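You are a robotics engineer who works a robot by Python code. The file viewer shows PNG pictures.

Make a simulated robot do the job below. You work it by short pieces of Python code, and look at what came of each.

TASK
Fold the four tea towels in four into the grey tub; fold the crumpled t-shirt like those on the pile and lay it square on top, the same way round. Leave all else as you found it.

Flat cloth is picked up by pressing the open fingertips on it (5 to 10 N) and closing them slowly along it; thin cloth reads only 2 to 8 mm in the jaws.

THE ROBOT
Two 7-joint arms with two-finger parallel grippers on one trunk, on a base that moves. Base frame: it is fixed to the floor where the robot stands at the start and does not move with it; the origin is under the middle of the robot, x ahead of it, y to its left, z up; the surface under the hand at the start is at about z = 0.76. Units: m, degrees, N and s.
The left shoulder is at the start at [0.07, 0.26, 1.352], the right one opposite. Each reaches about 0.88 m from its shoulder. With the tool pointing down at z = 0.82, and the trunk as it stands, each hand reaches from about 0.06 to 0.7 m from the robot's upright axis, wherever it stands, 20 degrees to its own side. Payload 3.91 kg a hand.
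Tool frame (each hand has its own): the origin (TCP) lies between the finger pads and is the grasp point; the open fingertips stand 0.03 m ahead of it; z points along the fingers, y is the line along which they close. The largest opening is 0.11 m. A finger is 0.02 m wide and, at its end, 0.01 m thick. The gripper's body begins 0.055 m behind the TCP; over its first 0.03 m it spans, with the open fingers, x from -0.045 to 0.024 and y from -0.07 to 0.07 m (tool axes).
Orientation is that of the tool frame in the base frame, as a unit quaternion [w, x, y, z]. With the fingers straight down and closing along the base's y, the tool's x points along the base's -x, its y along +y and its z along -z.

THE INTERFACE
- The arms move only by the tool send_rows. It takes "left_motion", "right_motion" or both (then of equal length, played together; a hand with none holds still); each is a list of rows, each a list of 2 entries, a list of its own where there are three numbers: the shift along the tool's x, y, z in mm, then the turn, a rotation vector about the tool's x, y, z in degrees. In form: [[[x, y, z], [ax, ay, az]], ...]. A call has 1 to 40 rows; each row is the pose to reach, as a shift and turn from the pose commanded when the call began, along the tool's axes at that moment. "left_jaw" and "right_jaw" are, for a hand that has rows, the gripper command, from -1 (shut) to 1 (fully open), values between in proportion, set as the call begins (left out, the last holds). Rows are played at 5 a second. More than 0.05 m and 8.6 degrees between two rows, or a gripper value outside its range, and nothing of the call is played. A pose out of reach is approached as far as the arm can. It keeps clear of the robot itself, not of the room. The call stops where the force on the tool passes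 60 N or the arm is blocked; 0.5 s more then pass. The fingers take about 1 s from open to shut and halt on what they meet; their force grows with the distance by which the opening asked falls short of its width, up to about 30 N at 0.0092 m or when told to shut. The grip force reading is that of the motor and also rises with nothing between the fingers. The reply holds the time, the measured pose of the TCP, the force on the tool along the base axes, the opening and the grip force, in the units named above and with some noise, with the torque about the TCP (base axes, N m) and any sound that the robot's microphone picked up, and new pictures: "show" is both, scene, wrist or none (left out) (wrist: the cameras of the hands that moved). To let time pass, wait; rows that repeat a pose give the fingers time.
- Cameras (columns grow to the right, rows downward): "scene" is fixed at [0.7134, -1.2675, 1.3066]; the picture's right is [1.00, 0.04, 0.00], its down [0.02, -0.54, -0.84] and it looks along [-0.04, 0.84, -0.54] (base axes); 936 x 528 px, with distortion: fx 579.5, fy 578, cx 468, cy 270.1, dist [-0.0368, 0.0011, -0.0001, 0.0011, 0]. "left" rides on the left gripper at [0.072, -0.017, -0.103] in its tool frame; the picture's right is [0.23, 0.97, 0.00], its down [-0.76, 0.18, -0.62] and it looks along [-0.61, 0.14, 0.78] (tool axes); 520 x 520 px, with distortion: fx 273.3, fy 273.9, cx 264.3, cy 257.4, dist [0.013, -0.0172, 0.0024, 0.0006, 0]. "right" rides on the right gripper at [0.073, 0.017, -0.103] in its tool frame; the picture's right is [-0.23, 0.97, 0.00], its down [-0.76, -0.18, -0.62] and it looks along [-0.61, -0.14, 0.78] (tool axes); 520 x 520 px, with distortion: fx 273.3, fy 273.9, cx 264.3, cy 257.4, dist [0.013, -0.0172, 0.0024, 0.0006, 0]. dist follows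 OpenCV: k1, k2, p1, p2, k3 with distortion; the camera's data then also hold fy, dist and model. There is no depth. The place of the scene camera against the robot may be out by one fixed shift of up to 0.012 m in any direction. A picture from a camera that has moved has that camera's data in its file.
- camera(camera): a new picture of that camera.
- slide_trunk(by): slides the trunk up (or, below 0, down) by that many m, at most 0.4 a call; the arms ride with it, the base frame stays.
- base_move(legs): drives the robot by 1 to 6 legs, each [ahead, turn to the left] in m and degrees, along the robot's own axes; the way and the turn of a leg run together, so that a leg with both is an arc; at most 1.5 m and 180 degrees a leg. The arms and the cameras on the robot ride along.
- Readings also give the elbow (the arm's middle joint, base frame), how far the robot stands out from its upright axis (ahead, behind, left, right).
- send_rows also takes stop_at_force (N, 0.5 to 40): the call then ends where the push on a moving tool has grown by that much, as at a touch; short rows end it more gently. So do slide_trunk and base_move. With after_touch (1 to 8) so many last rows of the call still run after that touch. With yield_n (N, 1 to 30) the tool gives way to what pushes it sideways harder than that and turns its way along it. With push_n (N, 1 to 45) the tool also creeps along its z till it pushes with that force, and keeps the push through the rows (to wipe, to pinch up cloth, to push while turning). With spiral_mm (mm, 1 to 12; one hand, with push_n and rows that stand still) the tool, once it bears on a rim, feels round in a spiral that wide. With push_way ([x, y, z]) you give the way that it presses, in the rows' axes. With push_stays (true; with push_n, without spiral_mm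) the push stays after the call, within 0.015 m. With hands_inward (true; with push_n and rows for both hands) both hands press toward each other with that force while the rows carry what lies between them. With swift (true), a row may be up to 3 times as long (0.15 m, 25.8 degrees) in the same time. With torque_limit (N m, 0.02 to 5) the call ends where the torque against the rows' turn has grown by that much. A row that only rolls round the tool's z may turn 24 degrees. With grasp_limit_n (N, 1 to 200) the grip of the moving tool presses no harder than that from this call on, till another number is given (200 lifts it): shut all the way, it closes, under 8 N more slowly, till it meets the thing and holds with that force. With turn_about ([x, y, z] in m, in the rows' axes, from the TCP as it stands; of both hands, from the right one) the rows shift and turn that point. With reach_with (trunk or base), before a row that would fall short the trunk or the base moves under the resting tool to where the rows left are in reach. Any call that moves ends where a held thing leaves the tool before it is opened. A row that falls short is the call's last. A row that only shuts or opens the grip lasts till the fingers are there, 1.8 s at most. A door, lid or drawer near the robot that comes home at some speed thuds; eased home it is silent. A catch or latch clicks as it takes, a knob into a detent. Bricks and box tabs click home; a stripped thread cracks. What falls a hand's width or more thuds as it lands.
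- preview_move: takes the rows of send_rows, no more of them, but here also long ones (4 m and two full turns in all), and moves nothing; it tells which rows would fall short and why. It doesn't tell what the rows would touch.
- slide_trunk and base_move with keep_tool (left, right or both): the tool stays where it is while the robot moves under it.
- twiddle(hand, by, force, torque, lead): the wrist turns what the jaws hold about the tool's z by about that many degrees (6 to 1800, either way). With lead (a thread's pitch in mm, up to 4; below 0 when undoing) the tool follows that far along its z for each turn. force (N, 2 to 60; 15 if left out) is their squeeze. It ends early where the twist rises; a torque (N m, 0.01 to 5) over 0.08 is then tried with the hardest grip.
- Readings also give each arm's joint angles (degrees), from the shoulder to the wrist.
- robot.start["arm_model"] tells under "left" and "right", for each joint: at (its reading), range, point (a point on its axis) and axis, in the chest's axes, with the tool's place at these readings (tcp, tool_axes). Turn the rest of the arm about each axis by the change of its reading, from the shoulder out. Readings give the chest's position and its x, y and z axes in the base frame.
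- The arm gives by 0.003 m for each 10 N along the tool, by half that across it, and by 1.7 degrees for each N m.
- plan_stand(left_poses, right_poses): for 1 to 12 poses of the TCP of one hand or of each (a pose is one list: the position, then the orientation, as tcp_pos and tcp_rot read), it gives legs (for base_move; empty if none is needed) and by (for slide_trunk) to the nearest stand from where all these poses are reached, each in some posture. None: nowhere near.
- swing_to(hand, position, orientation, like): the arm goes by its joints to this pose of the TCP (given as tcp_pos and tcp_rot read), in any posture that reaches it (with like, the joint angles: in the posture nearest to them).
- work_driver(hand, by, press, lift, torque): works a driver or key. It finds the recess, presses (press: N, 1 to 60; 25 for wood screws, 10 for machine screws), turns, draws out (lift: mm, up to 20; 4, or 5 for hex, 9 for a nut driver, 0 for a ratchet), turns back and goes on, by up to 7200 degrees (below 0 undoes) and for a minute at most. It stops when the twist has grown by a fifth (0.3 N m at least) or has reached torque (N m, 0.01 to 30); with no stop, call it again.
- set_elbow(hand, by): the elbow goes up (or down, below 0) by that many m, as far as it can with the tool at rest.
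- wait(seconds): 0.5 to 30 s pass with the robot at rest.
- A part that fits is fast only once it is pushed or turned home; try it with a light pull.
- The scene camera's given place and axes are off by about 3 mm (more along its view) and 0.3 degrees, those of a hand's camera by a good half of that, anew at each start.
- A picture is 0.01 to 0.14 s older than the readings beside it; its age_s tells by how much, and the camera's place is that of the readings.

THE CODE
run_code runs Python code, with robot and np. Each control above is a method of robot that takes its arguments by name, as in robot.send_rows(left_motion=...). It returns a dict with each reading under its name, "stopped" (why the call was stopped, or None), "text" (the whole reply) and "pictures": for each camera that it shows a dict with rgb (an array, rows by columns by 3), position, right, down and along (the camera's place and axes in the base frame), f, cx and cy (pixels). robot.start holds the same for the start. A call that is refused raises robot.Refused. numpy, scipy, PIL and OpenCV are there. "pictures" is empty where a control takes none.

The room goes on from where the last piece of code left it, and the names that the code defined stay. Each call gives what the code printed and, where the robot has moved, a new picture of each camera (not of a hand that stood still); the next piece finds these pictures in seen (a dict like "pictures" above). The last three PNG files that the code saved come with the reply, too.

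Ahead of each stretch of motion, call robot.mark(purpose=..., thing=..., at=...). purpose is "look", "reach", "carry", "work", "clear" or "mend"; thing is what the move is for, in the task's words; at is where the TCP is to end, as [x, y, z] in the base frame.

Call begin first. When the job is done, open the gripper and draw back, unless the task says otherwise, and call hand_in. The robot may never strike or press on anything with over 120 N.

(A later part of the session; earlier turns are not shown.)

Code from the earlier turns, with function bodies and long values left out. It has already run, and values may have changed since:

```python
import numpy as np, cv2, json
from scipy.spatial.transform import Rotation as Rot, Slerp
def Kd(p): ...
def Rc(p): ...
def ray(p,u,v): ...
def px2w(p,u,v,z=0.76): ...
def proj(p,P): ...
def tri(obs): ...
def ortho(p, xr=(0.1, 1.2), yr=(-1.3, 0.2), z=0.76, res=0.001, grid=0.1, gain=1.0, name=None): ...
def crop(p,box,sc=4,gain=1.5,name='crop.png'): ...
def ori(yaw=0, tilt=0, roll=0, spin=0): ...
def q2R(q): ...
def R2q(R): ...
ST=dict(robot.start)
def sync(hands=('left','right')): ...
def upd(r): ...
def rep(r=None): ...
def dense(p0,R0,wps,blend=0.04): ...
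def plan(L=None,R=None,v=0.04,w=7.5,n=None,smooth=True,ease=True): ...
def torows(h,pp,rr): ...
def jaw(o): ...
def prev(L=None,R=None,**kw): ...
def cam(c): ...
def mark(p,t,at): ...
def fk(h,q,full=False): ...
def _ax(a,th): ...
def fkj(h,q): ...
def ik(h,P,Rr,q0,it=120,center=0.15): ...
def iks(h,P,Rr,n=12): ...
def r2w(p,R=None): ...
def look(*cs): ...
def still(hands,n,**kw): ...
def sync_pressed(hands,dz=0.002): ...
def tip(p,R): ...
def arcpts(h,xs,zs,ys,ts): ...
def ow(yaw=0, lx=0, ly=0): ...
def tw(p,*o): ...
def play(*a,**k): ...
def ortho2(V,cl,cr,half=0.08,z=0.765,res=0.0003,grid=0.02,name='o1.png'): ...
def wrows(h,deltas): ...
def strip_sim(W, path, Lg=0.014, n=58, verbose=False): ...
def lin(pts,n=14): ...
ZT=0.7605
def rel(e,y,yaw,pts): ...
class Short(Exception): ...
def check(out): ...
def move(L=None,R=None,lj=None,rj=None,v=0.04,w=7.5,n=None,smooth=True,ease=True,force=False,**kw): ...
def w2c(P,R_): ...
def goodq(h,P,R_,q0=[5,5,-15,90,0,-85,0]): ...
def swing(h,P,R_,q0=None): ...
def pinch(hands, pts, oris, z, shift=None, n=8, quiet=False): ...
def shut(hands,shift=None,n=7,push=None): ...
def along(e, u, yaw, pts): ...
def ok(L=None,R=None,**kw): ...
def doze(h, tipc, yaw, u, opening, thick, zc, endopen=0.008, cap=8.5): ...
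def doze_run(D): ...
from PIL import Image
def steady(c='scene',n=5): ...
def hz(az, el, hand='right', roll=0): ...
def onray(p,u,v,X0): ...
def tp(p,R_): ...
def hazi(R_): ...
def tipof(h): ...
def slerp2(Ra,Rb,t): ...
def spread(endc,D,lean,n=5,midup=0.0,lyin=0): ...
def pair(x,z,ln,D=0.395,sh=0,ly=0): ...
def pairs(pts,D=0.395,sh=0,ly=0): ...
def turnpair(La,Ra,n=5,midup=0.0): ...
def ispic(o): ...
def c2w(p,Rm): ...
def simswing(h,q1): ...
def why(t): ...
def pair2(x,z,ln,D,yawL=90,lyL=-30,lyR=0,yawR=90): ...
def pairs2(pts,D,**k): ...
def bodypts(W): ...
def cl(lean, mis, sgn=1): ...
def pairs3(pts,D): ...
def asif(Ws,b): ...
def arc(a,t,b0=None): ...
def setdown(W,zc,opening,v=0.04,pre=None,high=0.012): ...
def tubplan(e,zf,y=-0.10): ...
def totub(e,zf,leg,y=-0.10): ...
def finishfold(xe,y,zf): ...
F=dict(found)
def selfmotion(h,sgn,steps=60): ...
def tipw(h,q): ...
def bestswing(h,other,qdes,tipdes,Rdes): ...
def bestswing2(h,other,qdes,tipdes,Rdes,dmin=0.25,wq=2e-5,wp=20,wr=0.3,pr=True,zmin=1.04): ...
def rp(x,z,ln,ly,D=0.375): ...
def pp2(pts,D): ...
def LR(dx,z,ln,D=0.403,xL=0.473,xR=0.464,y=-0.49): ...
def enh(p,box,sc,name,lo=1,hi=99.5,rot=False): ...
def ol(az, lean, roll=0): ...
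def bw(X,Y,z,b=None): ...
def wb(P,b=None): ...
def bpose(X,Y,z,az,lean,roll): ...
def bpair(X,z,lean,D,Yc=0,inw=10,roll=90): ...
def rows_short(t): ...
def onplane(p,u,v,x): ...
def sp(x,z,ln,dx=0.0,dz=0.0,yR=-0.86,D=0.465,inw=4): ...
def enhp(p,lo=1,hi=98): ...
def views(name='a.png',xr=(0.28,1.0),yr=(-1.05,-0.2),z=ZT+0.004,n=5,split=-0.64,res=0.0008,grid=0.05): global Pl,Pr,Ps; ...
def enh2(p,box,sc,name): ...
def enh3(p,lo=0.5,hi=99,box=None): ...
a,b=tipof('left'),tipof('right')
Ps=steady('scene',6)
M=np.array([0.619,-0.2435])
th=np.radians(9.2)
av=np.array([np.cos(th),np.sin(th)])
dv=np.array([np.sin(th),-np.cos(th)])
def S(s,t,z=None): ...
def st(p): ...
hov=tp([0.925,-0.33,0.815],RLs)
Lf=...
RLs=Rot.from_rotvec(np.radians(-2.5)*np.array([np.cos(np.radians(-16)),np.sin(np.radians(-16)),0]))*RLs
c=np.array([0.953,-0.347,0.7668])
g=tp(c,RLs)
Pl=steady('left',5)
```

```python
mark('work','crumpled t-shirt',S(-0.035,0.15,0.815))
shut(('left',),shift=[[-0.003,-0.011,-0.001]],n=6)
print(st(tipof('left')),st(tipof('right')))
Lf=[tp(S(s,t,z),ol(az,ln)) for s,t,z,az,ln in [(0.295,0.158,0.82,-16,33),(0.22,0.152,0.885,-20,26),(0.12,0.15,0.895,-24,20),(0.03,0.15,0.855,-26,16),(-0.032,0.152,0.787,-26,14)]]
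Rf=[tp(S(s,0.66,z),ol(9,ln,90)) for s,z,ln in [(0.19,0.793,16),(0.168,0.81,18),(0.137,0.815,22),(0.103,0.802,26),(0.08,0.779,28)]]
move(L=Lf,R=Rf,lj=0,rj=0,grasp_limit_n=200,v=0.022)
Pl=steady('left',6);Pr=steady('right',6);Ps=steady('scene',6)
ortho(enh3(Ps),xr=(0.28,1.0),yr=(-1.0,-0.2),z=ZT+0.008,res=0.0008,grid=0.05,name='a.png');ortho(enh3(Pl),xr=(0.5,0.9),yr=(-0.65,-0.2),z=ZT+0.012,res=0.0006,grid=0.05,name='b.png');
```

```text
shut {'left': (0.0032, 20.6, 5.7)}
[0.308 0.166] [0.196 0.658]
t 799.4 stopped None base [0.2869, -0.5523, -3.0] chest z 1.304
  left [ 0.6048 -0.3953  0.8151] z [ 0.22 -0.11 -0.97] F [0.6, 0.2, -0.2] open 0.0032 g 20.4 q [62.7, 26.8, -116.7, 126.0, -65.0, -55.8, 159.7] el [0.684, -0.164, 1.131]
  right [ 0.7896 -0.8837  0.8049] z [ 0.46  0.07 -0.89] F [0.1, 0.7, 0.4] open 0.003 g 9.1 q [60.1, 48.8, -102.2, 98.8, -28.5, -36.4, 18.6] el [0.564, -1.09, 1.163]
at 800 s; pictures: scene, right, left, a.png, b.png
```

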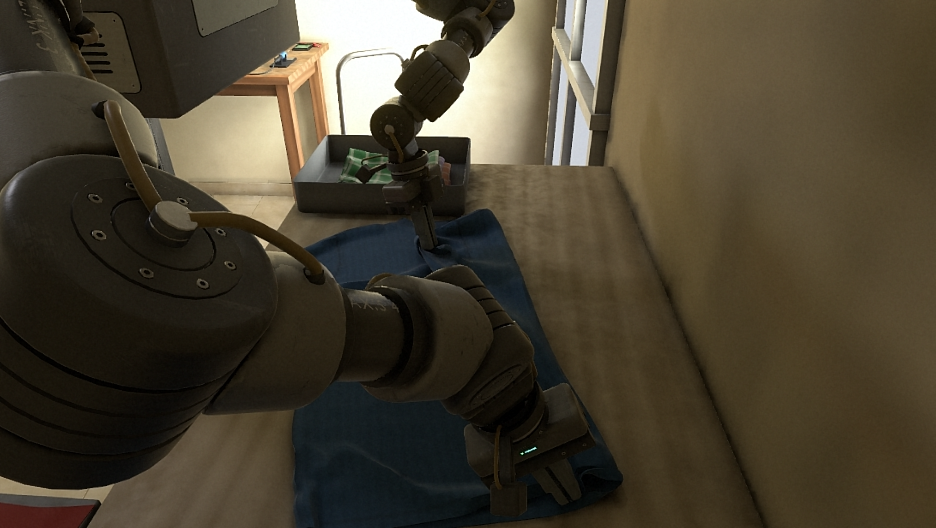

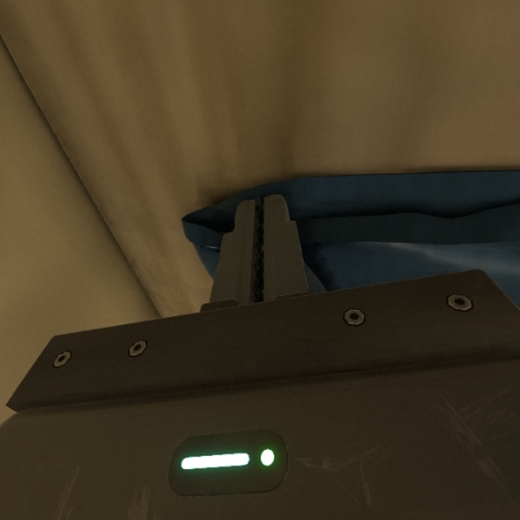

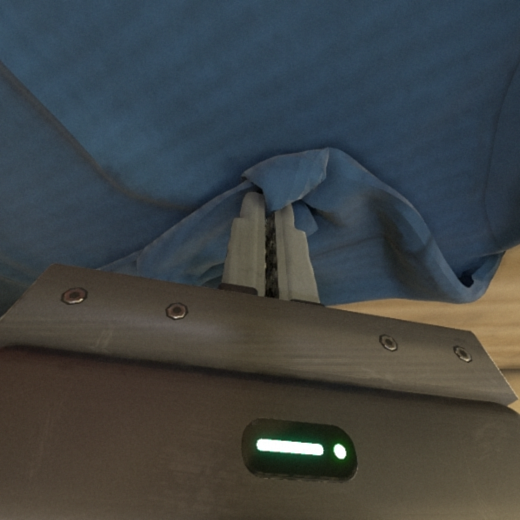

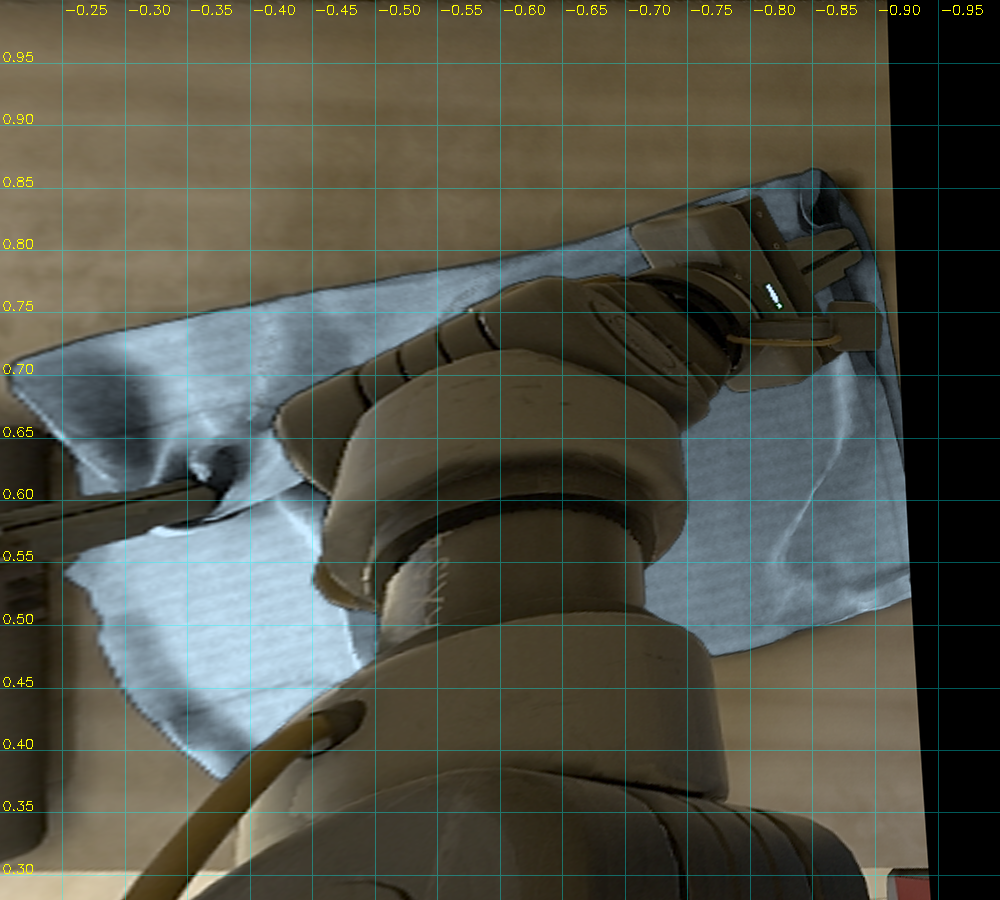

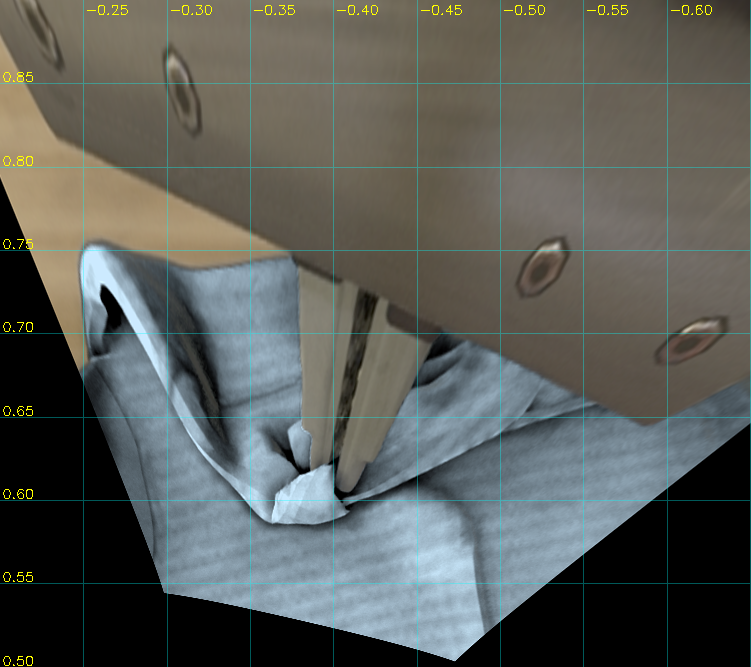

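```python
mark('mend','crumpled t-shirt',S(0.003,0.155,0.81))
Lf=[tp(S(s,t,z),ol(az,ln)) for s,t,z,az,ln in [(0.04,0.152,0.85,-22,22),(0.12,0.152,0.885,-16,30),(0.175,0.155,0.885,-12,34)]]
Lf2=[tp(S(s,t,z),ol(az,ln)) for s,t,z,az,ln in [(0.09,0.155,0.872,-12,36),(0.03,0.158,0.822,-12,36),(0.005,0.16,0.785,-12,36)]]
Rf=[tp(S(0.078,0.662,0.779),ol(9,28,90))]*3;Rf2=[tp(S(s,0.664,z),ol(9,28,90)) for s,z in [(0.076,0.779),(0.073,0.778),(0.071,0.776)]]
print(rows_short(ok(L=Lf+Lf2,R=Rf+Rf2)[1]))
move(L=Lf+Lf2,R=Rf+Rf2,v=0.022)
Pl=steady('left',6);Pr=steady('right',6);Ps=steady('scene',6)
ortho(enh3(Ps),xr=(0.28,1.0),yr=(-1.0,-0.2),z=ZT+0.008,res=0.0008,grid=0.05,name='a.png');
```

```text
left hand would fall short: row 10 joint 5, 7 at its end (1 is at the shoulder)
Traceback (most recent call last):
  File "code284", line 6, in <module>
    move(L=Lf+Lf2,R=Rf+Rf2,v=0.022)
    ~~~~^^^^^^^^^^^^^^^^^^^^^^^^^^^
  File "code49", line 13, in move
    if 'every row is in reach' not in t: raise Short(t)
                                         ^^^^^^^^^^^^^^
Short: left hand would fall short: row 16, 17, 18, 21 (row 16: joint 5, 7 at its end (1 is at the shoulder); short by 0.01 m and 0.0 degrees; another posture of the arm reaches the last pose; with reach_with the robot looks for a place from which the rows are in reach)
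at 800 s; pictures: scene
```

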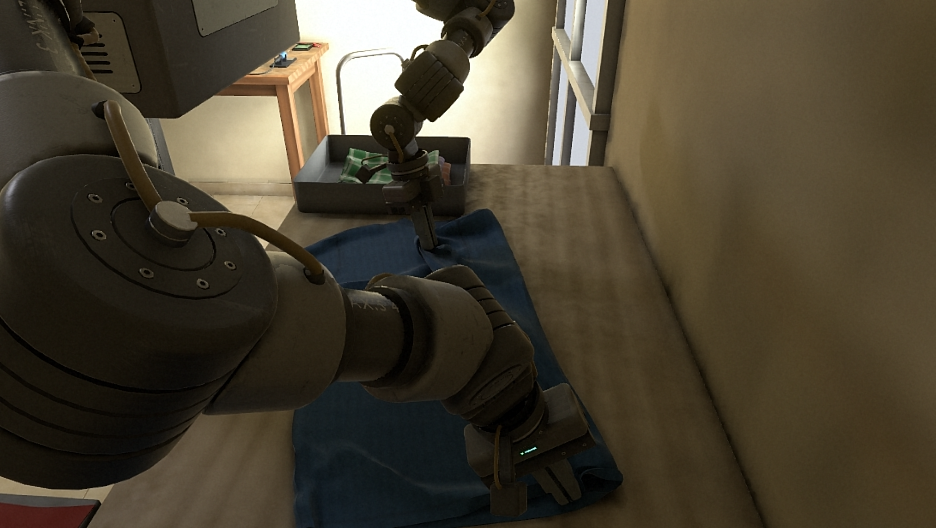

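```python
Lf=[tp(S(s,t,z),ol(az,ln,ro)) for s,t,z,az,ln,ro in [(0.03,0.152,0.86,-26,16,-20),(0.11,0.152,0.90,-26,20,-45),(0.165,0.155,0.905,-20,24,-65)]]
Lf2=[tp(S(s,t,z),ol(az,ln,ro)) for s,t,z,az,ln,ro in [(0.075,0.155,0.885,-20,24,-75),(0.012,0.158,0.828,-20,22,-80),(-0.014,0.16,0.783,-20,20,-80)]]
move(L=Lf+Lf2,R=Rf+Rf2,v=0.025)
Pl=steady('left',6);Pr=steady('right',6);Ps=steady('scene',6)
ortho(enh3(Ps),xr=(0.28,1.0),yr=(-1.0,-0.2),z=ZT+0.008,res=0.0008,grid=0.05,name='a.png');ortho(enh3(Pl),xr=(0.5,0.9),yr=(-0.65,-0.2),z=ZT+0.012,res=0.0006,grid=0.05,name='b.png');
```

```text
t 804.4 stopped None base [0.2869, -0.5523, -3.0] chest z 1.3026
  left [ 0.6207 -0.4     0.8101] z [ 0.32 -0.12 -0.94] F [0.6, 0.0, 0.0] open 0.003 g 20.2 q [62.3, 26.2, -118.7, 124.7, -60.9, -62.9, 83.1] el [0.684, -0.167, 1.126]
  right [ 0.7814 -0.8887  0.8019] z [ 0.46  0.07 -0.89] F [0.0, 0.9, 0.3] open 0.003 g 8.7 q [59.4, 50.0, -102.4, 99.8, -27.4, -36.7, 17.7] el [0.557, -1.096, 1.161]
at 804 s; pictures: scene, right, left, a.png, b.png
```

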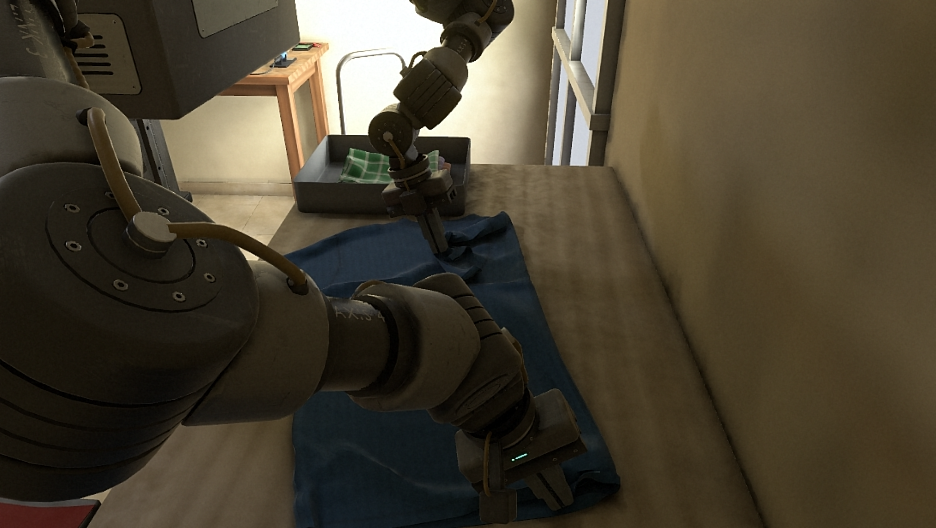

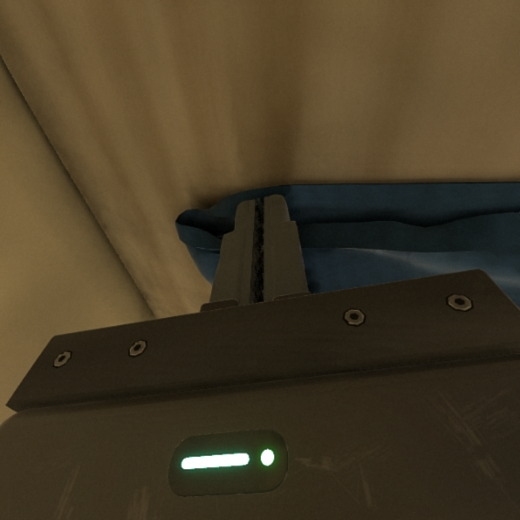

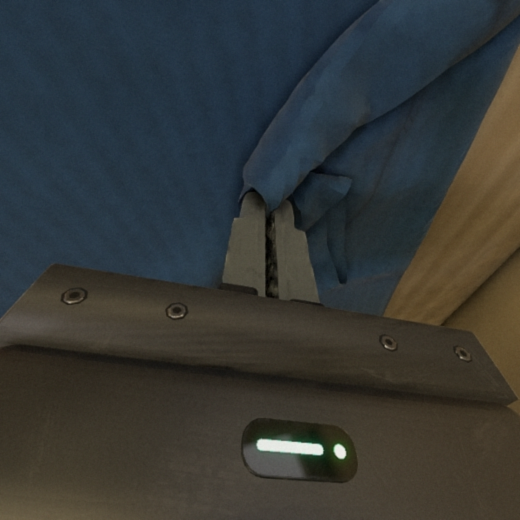

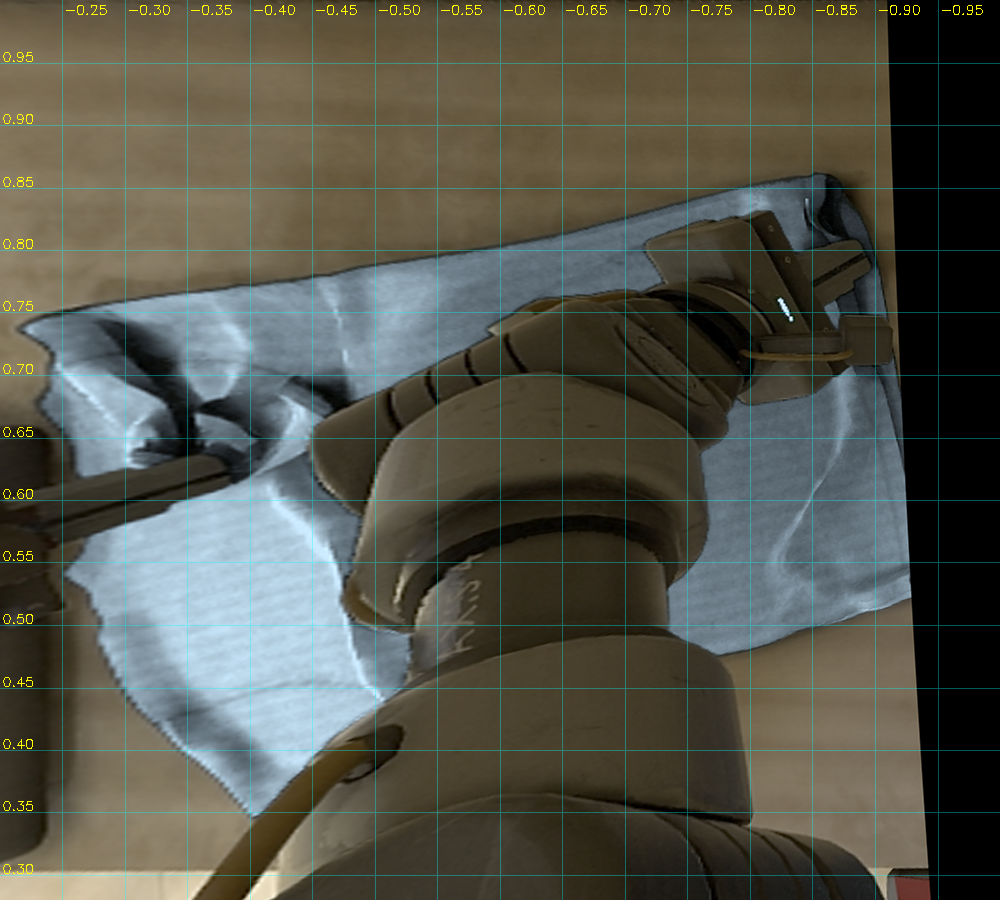

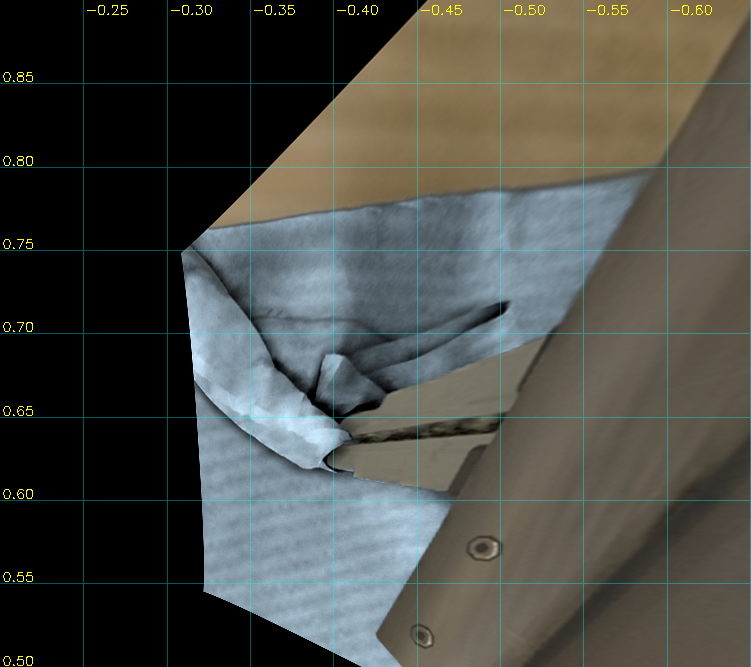

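```python
mark('clear','crumpled t-shirt',[0.60,-0.36,0.98])
still(('left','right'),2,left_jaw=jaw(0.022),right_jaw=jaw(0.022))
Lw=[tp(S(-0.022,0.16,0.81),ol(-20,18,-80)),tp([0.62,-0.33,0.97],ol(-10,8,-80))]
Rw=[tp(S(0.055,0.672,0.79),ol(9,26,90)),tp([0.75,-0.94,0.95],ol(9,10,90))]
move(L=Lw,R=Rw,v=0.035,lj=0.035,rj=0.035)
Pl=steady('left',8);Pr=steady('right',8)
a=ortho(enh3(Pl),xr=(0.28,0.95),yr=(-1.0,-0.2),z=ZT+0.008,res=0.0008,grid=0.05);b=ortho(enh3(Pr),xr=(0.28,0.95),yr=(-1.0,-0.2),z=ZT+0.008,res=0.0008,grid=0.05)
a[:,540:]=b[:,540:];Image.fromarray(a).save('a.png')
```

```text
Traceback (most recent call last):
  File "code286", line 5, in <module>
    move(L=Lw,R=Rw,v=0.035,lj=0.035,rj=0.035)
    ~~~~^^^^^^^^^^^^^^^^^^^^^^^^^^^^^^^^^^^^^
  File "code49", line 13, in move
    if 'every row is in reach' not in t: raise Short(t)
                                         ^^^^^^^^^^^^^^
Short: left hand would fall short: row 5, 6, 7, 8 (row 5: joint 3, 4 at its end (1 is at the shoulder); short by 0.006 m and 0.0 degrees; the last pose is in reach with the trunk moved by 0.1 m; with reach_with the robot looks for a place from which the rows are in reach)
at 805 s; pictures: scene, right, left
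```

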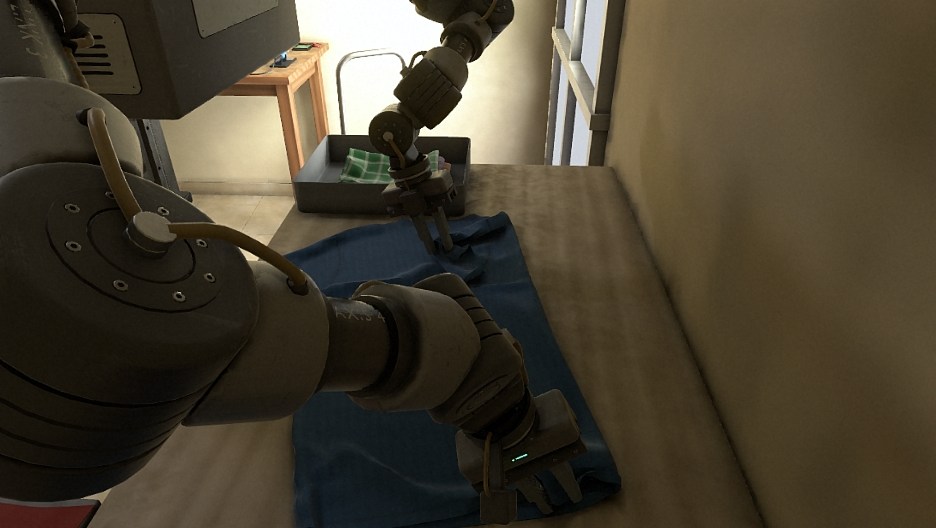

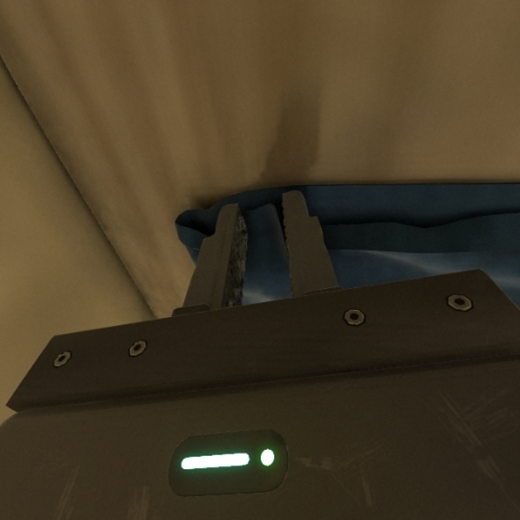

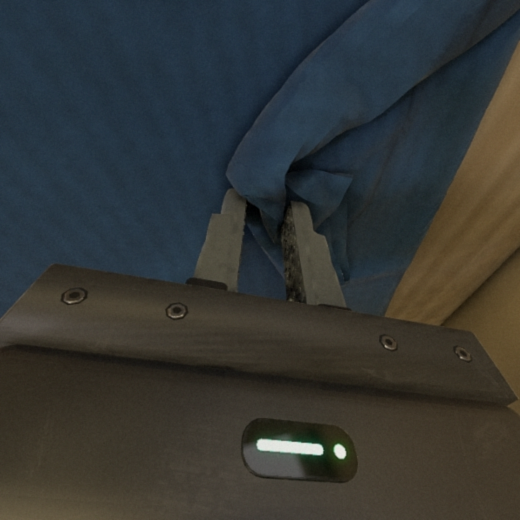

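```python
Lw=[tp(S(-0.022,0.165,0.81),ol(-20,18,-80)),tp([0.64,-0.37,0.885],ol(-10,12,-80))]
Rw=[tp(S(0.055,0.672,0.79),ol(9,26,90)),tp([0.77,-0.93,0.885],ol(9,14,90))]
print(rows_short(ok(L=Lw,R=Rw)[1]))
def nearfold(l0=25):
    Lg=[tp([0.30,-0.47,0.82],ol(20,l0,-90)),tp([0.305,-0.48,0.76],ol(20,l0,-90))]
    Lg+=[tp(S(s,0.17,z),ol(9,ln,-90)) for s,z,ln in [(-0.30,0.84,l0),(-0.2,0.91,15),(-0.1,0.92,10),(0.0,0.87,8),(0.065,0.785,8)]]
    Rg=[tp(S(-0.21,0.665,0.82),ol(9,4,90)),tp(S(-0.2,0.665,0.76),ol(9,4,90))]+[tp(S(s,0.665,z),ol(9,ln,90)) for s,z,ln in [(-0.19,0.79,4),(-0.168,0.81,4),(-0.137,0.815,6),(-0.103,0.8,8),(-0.075,0.776,8)]]
    return Lg,Rg
for leg in [(-0.25,0),(-0.28,-5),(-0.25,-8),(-0.22,-5),(-0.3,-10)]:
    b=arc(*leg)
    for l0 in (25,5):
        Lg,Rg=nearfold(l0);print(leg,np.round(b,2),l0,rows_short(ok(L=Lw+asif(Lg,b),R=Rw+asif(Rg,b))[1]))
```

```text
OK
(-0.25, 0) [ 0.04 -0.54 -3.  ] 25 left hand would fall short: row 7 joint 3, 7 at its end (1 is at the shoulder)
(-0.25, 0) [ 0.04 -0.54 -3.  ] 5 OK
(-0.28, -5) [ 0.01 -0.53 -8.  ] 25 left hand would fall short: row 7 joint 3, 7 at its end (1 is at the shoulder)
(-0.28, -5) [ 0.01 -0.53 -8.  ] 5 OK
(-0.25, -8) [  0.04  -0.52 -11.  ] 25 left hand would fall short: row 7 joint 3, 7 at its end (1 is at the shoulder)
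(-0.25, -8) [  0.04  -0.52 -11.  ] 5 OK
(-0.22, -5) [ 0.07 -0.53 -8.  ] 25 left hand would fall short: row 7 joint 3, 4, 7 at its end (1 is at the shoulder)
(-0.22, -5) [ 0.07 -0.53 -8.  ] 5 left hand would fall short: row 9 joint 2, 3, 7 at its end (1 is at the shoulder)
(-0.3, -10) [-1.0e-02 -5.1e-01 -1.3e+01] 25 left hand would fall short: row 7 ; right hand would fall short: row 23 joint 5, 7 at its end (1 is at the shoulder) ; joint 3 at its end (1 is at the shoulder)
(-0.3, -10) [-1.0e-02 -5.1e-01 -1.3e+01] 5 right hand would fall short: row 23 joint 3 at its end (1 is at the shoulder)
at 805 s; pictures: scene
```

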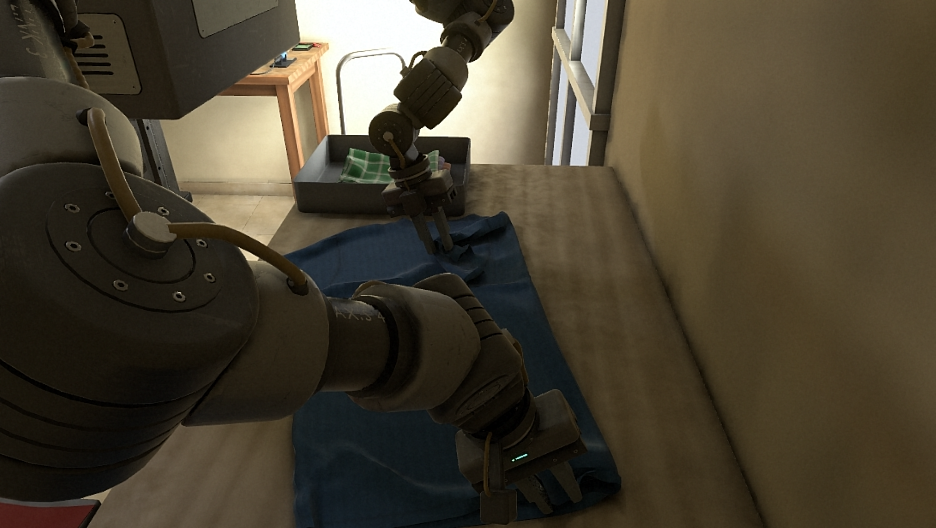

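```python
move(L=Lw,R=Rw,v=0.035,lj=0.035,rj=0.035,quiet=True)
F['T8.left']=steady('left',6);F['T8.right']=steady('right',6)
mark('reach','crumpled t-shirt',[0.32,-0.49,0.79])
r=upd(robot.base_move(legs=[[-0.27,-2]]));sync();rep()
Pl=steady('left',8);Pr=steady('right',8);Ps=steady('scene',8)
a=ortho(enh3(Pl),xr=(0.22,0.62),yr=(-0.65,-0.28),z=ZT+0.004,res=0.0006,grid=0.02);b=ortho(enh3(Pr),xr=(0.4,0.8),yr=(-1.0,-0.7),z=ZT+0.004,res=0.0006,grid=0.02)
Image.fromarray(np.hstack([a,b])).save('a.png');ortho(enh3(Ps),xr=(0.25,0.95),yr=(-0.95,-0.2),z=ZT+0.006,res=0.0008,grid=0.05,name='b.png');
```

```text
t 809.7 stopped None base [0.014, -0.531, -4.8] chest z 1.3034
  left [ 0.3697 -0.3629  0.9134] z [ 0.2  -0.04 -0.98] F [-0.2, 0.6, -0.5] open 0.035 g 0.1 q [85.9, 20.9, -125.1, 139.6, -72.0, -41.2, 119.5] el [0.48, -0.199, 1.259]
  right [ 0.48   -0.9287  0.9127] z [ 0.23  0.03 -0.97] F [-0.1, 0.5, 0.6] open 0.0352 g 0.1 q [77.4, 55.0, -99.9, 108.1, -61.5, -21.3, 36.6] el [0.274, -1.109, 1.246]
at 810 s; pictures: scene, right, left, a.png, b.png
```

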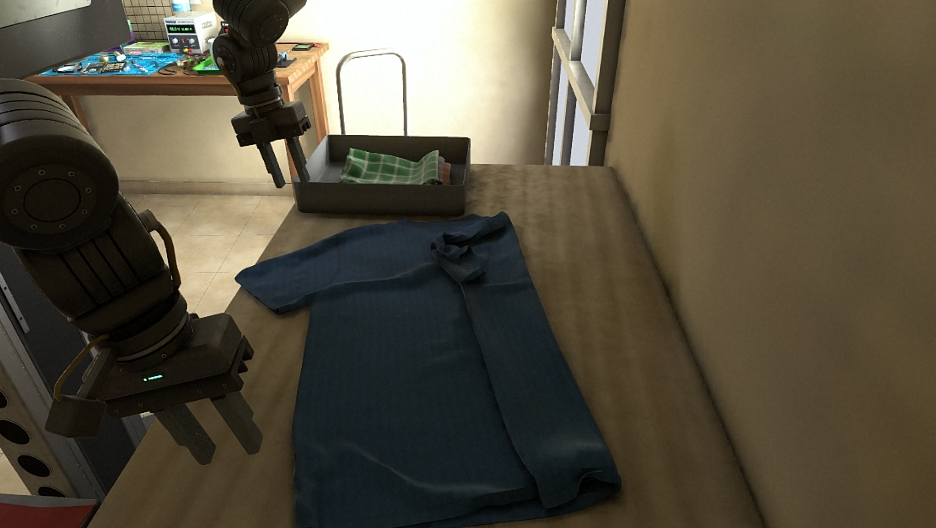

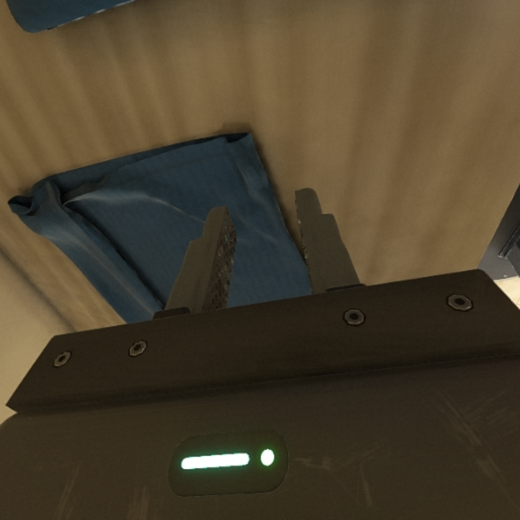

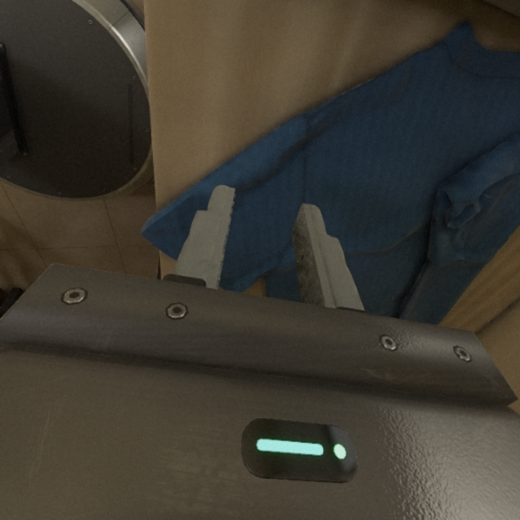

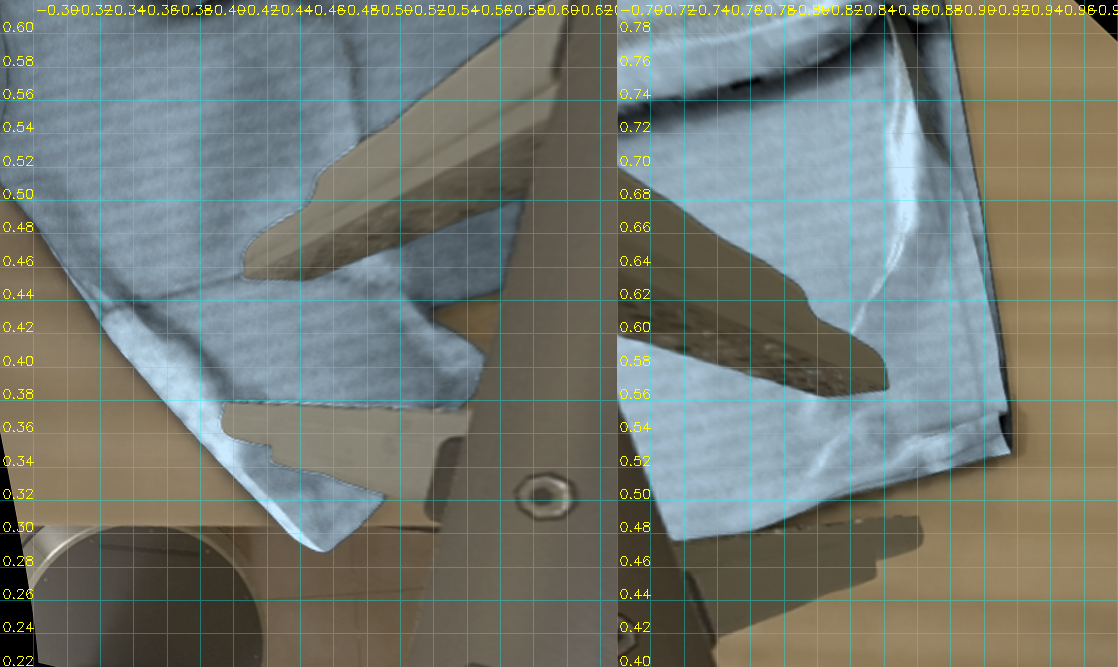

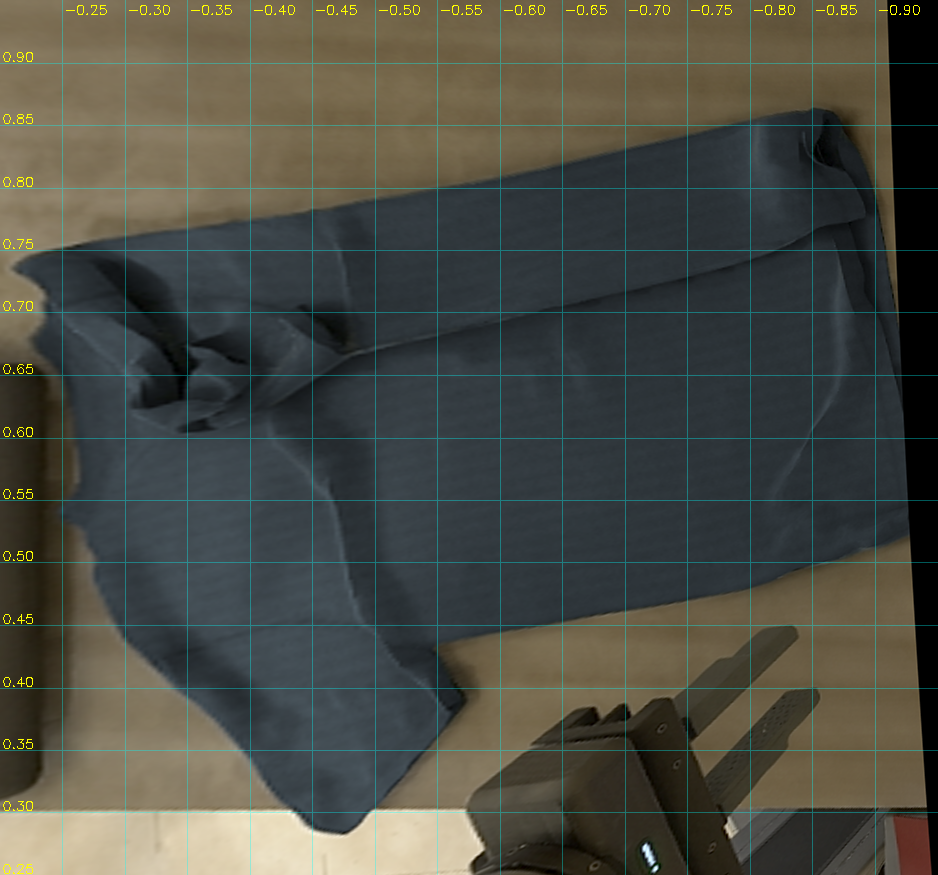

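```python
P8_=F['T8.left'];print(P8_['position'])
ortho(enh3(P8_),xr=(0.56,0.80),yr=(-0.54,-0.26),z=ZT+0.02,res=0.0003,grid=0.02,name='a.png')
Ps=steady('scene',15);Pl=steady('left',12);enh2(Ps,(415,205,525,300),9,'b.png');crop(enh3(Pl),(400,110,520,300),5,1.0,'c.png');
```

```text
[ 0.5948 -0.2938  1.0081]
at 810 s; pictures: a.png, b.png, c.png
```

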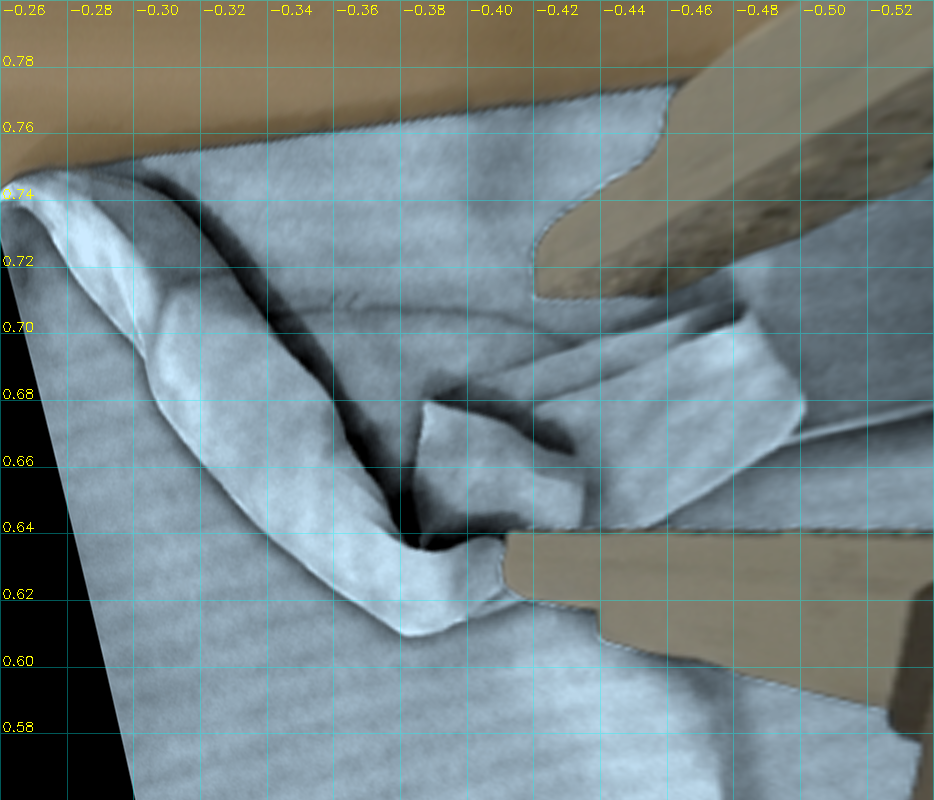

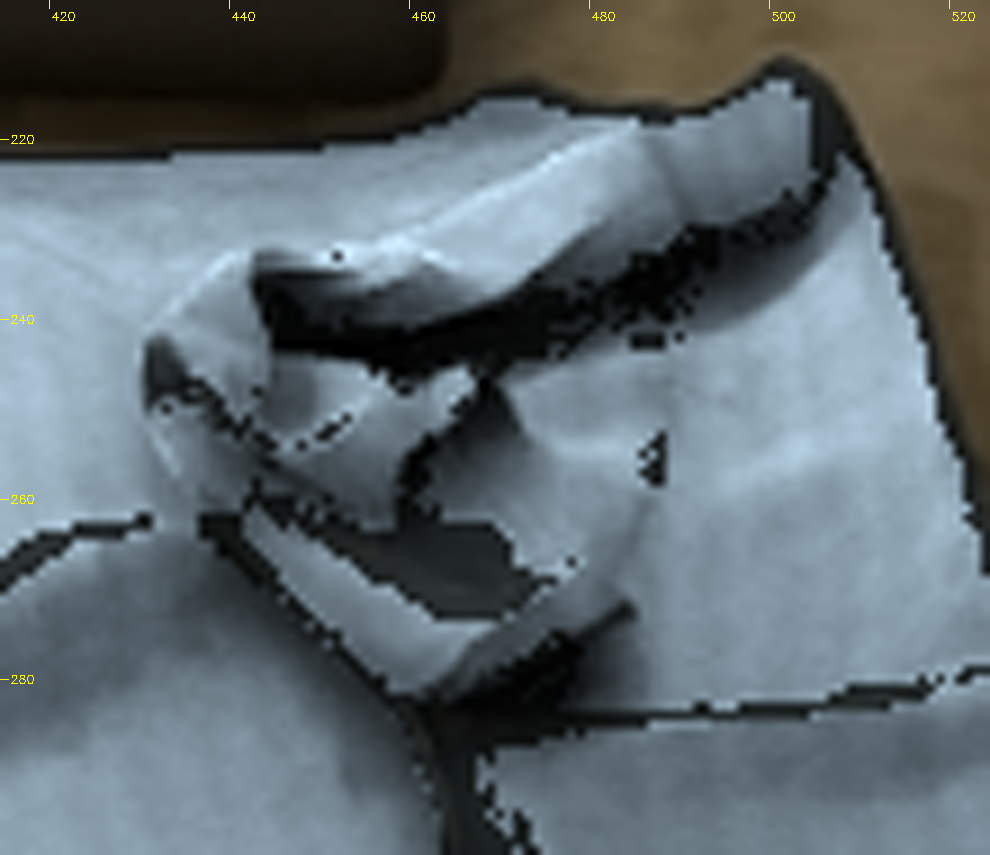

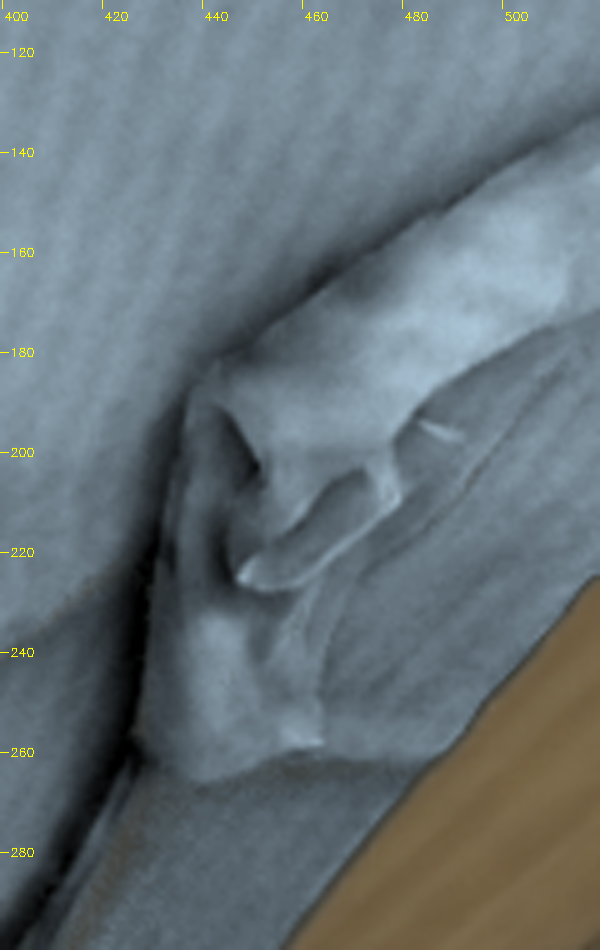

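```python
import time
Ps=steady('scene',5);Pl=steady('left',4);Pr=steady('right',4)
a=ortho(enh3(Ps),(0.25,1.0),(-1.0,-0.15),z=ZT+0.003,res=0.001,grid=0.05,name='o_s.png')
Image.fromarray(Ps['rgb']).resize((1404,792),Image.LANCZOS).save('s.png')
Image.fromarray(np.hstack([enh3(Pl)['rgb'],enh3(Pr)['rgb']])).resize((1560,780),Image.LANCZOS).save('h.png')
print(ST['robot x, y, heading'],tipof('left'),tipof('right'))
```

```text
[0.014, -0.531, -4.8] [ 0.37579728 -0.36415242  0.88405286] [ 0.48699452 -0.9277367   0.88354269]
at 810 s; pictures: o_s.png, s.png, h.png
```

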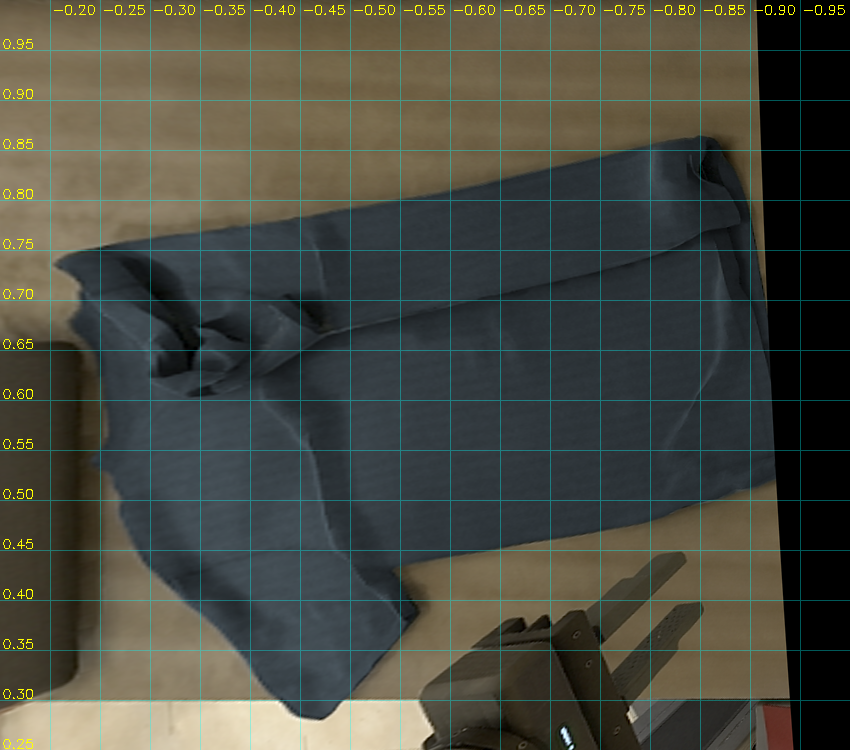

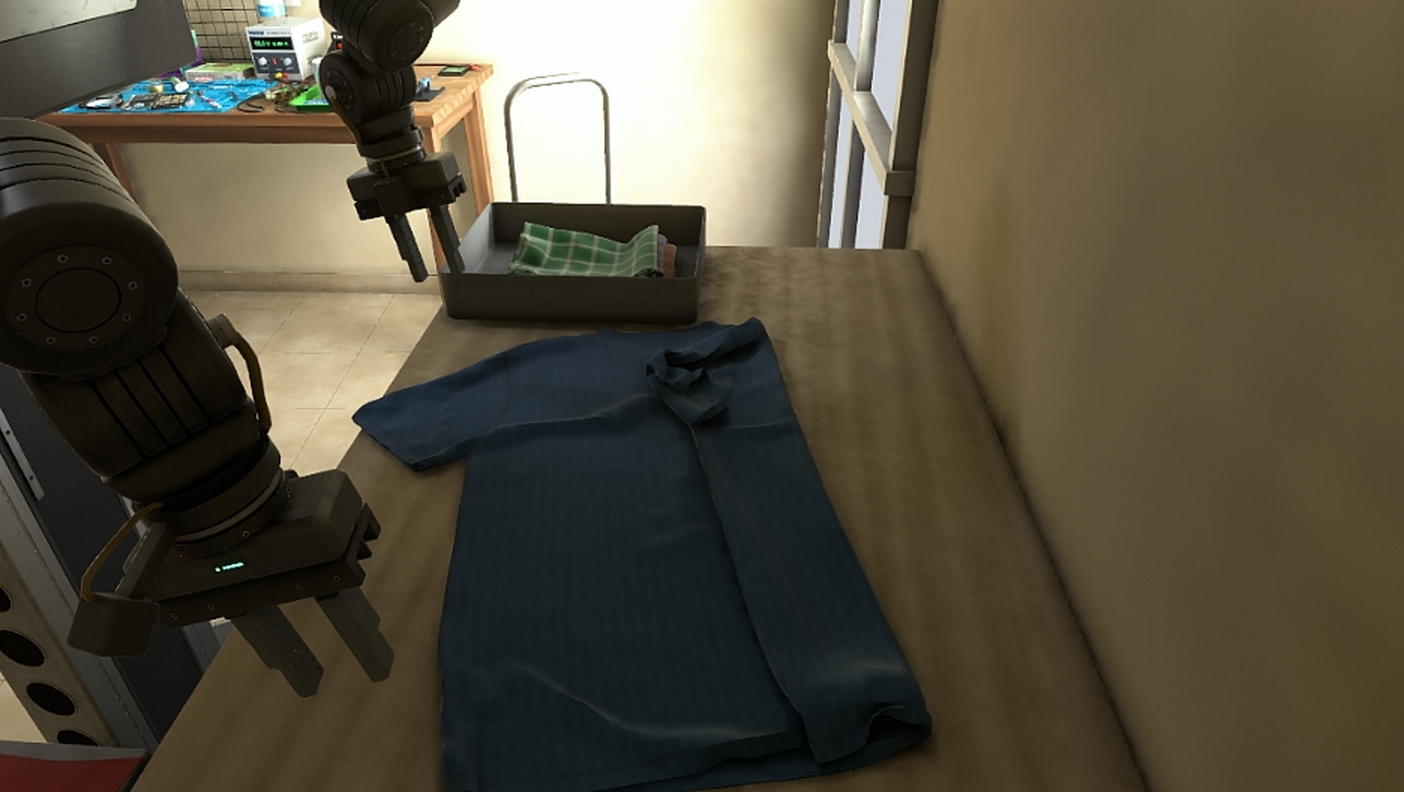

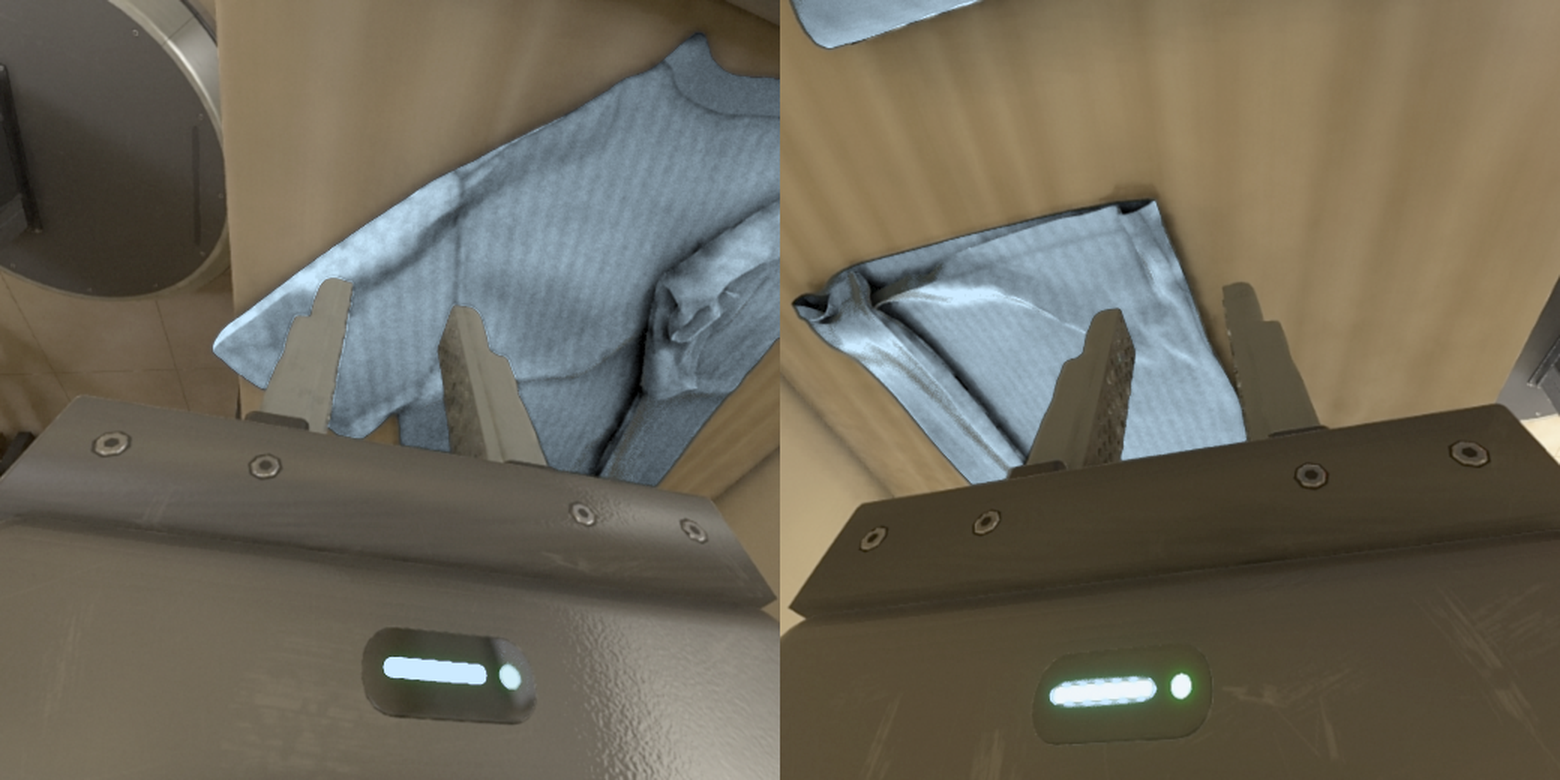

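```python
def big(P,box,k,name):
    im=enh3(P)['rgb'];x0,y0,x1,y1=box
    o=cv2.resize(im[y0:y1,x0:x1],None,fx=k,fy=k,interpolation=cv2.INTER_CUBIC)
    for x in range((x0//10+1)*10,x1,10):
        cv2.putText(o,str(x),(int((x-x0+.5)*k)-12,12),0,0.4,(255,255,0),1);cv2.line(o,(int((x-x0+.5)*k),14),(int((x-x0+.5)*k),22),(255,255,0),1)
    for y in range((y0//10+1)*10,y1,10):
        cv2.putText(o,str(y),(0,int((y-y0+.5)*k)+4),0,0.4,(255,255,0),1);cv2.line(o,(26,int((y-y0+.5)*k)),(34,int((y-y0+.5)*k)),(255,255,0),1)
    Image.fromarray(o).save(name)
Ps=steady('scene',10);Pl=steady('left',10)
big(Ps,(410,200,540,300),10,'a.png');big(Pl,(410,110,520,300),6,'b.png')
```

```text
at 810 s; pictures: a.png, b.png
```

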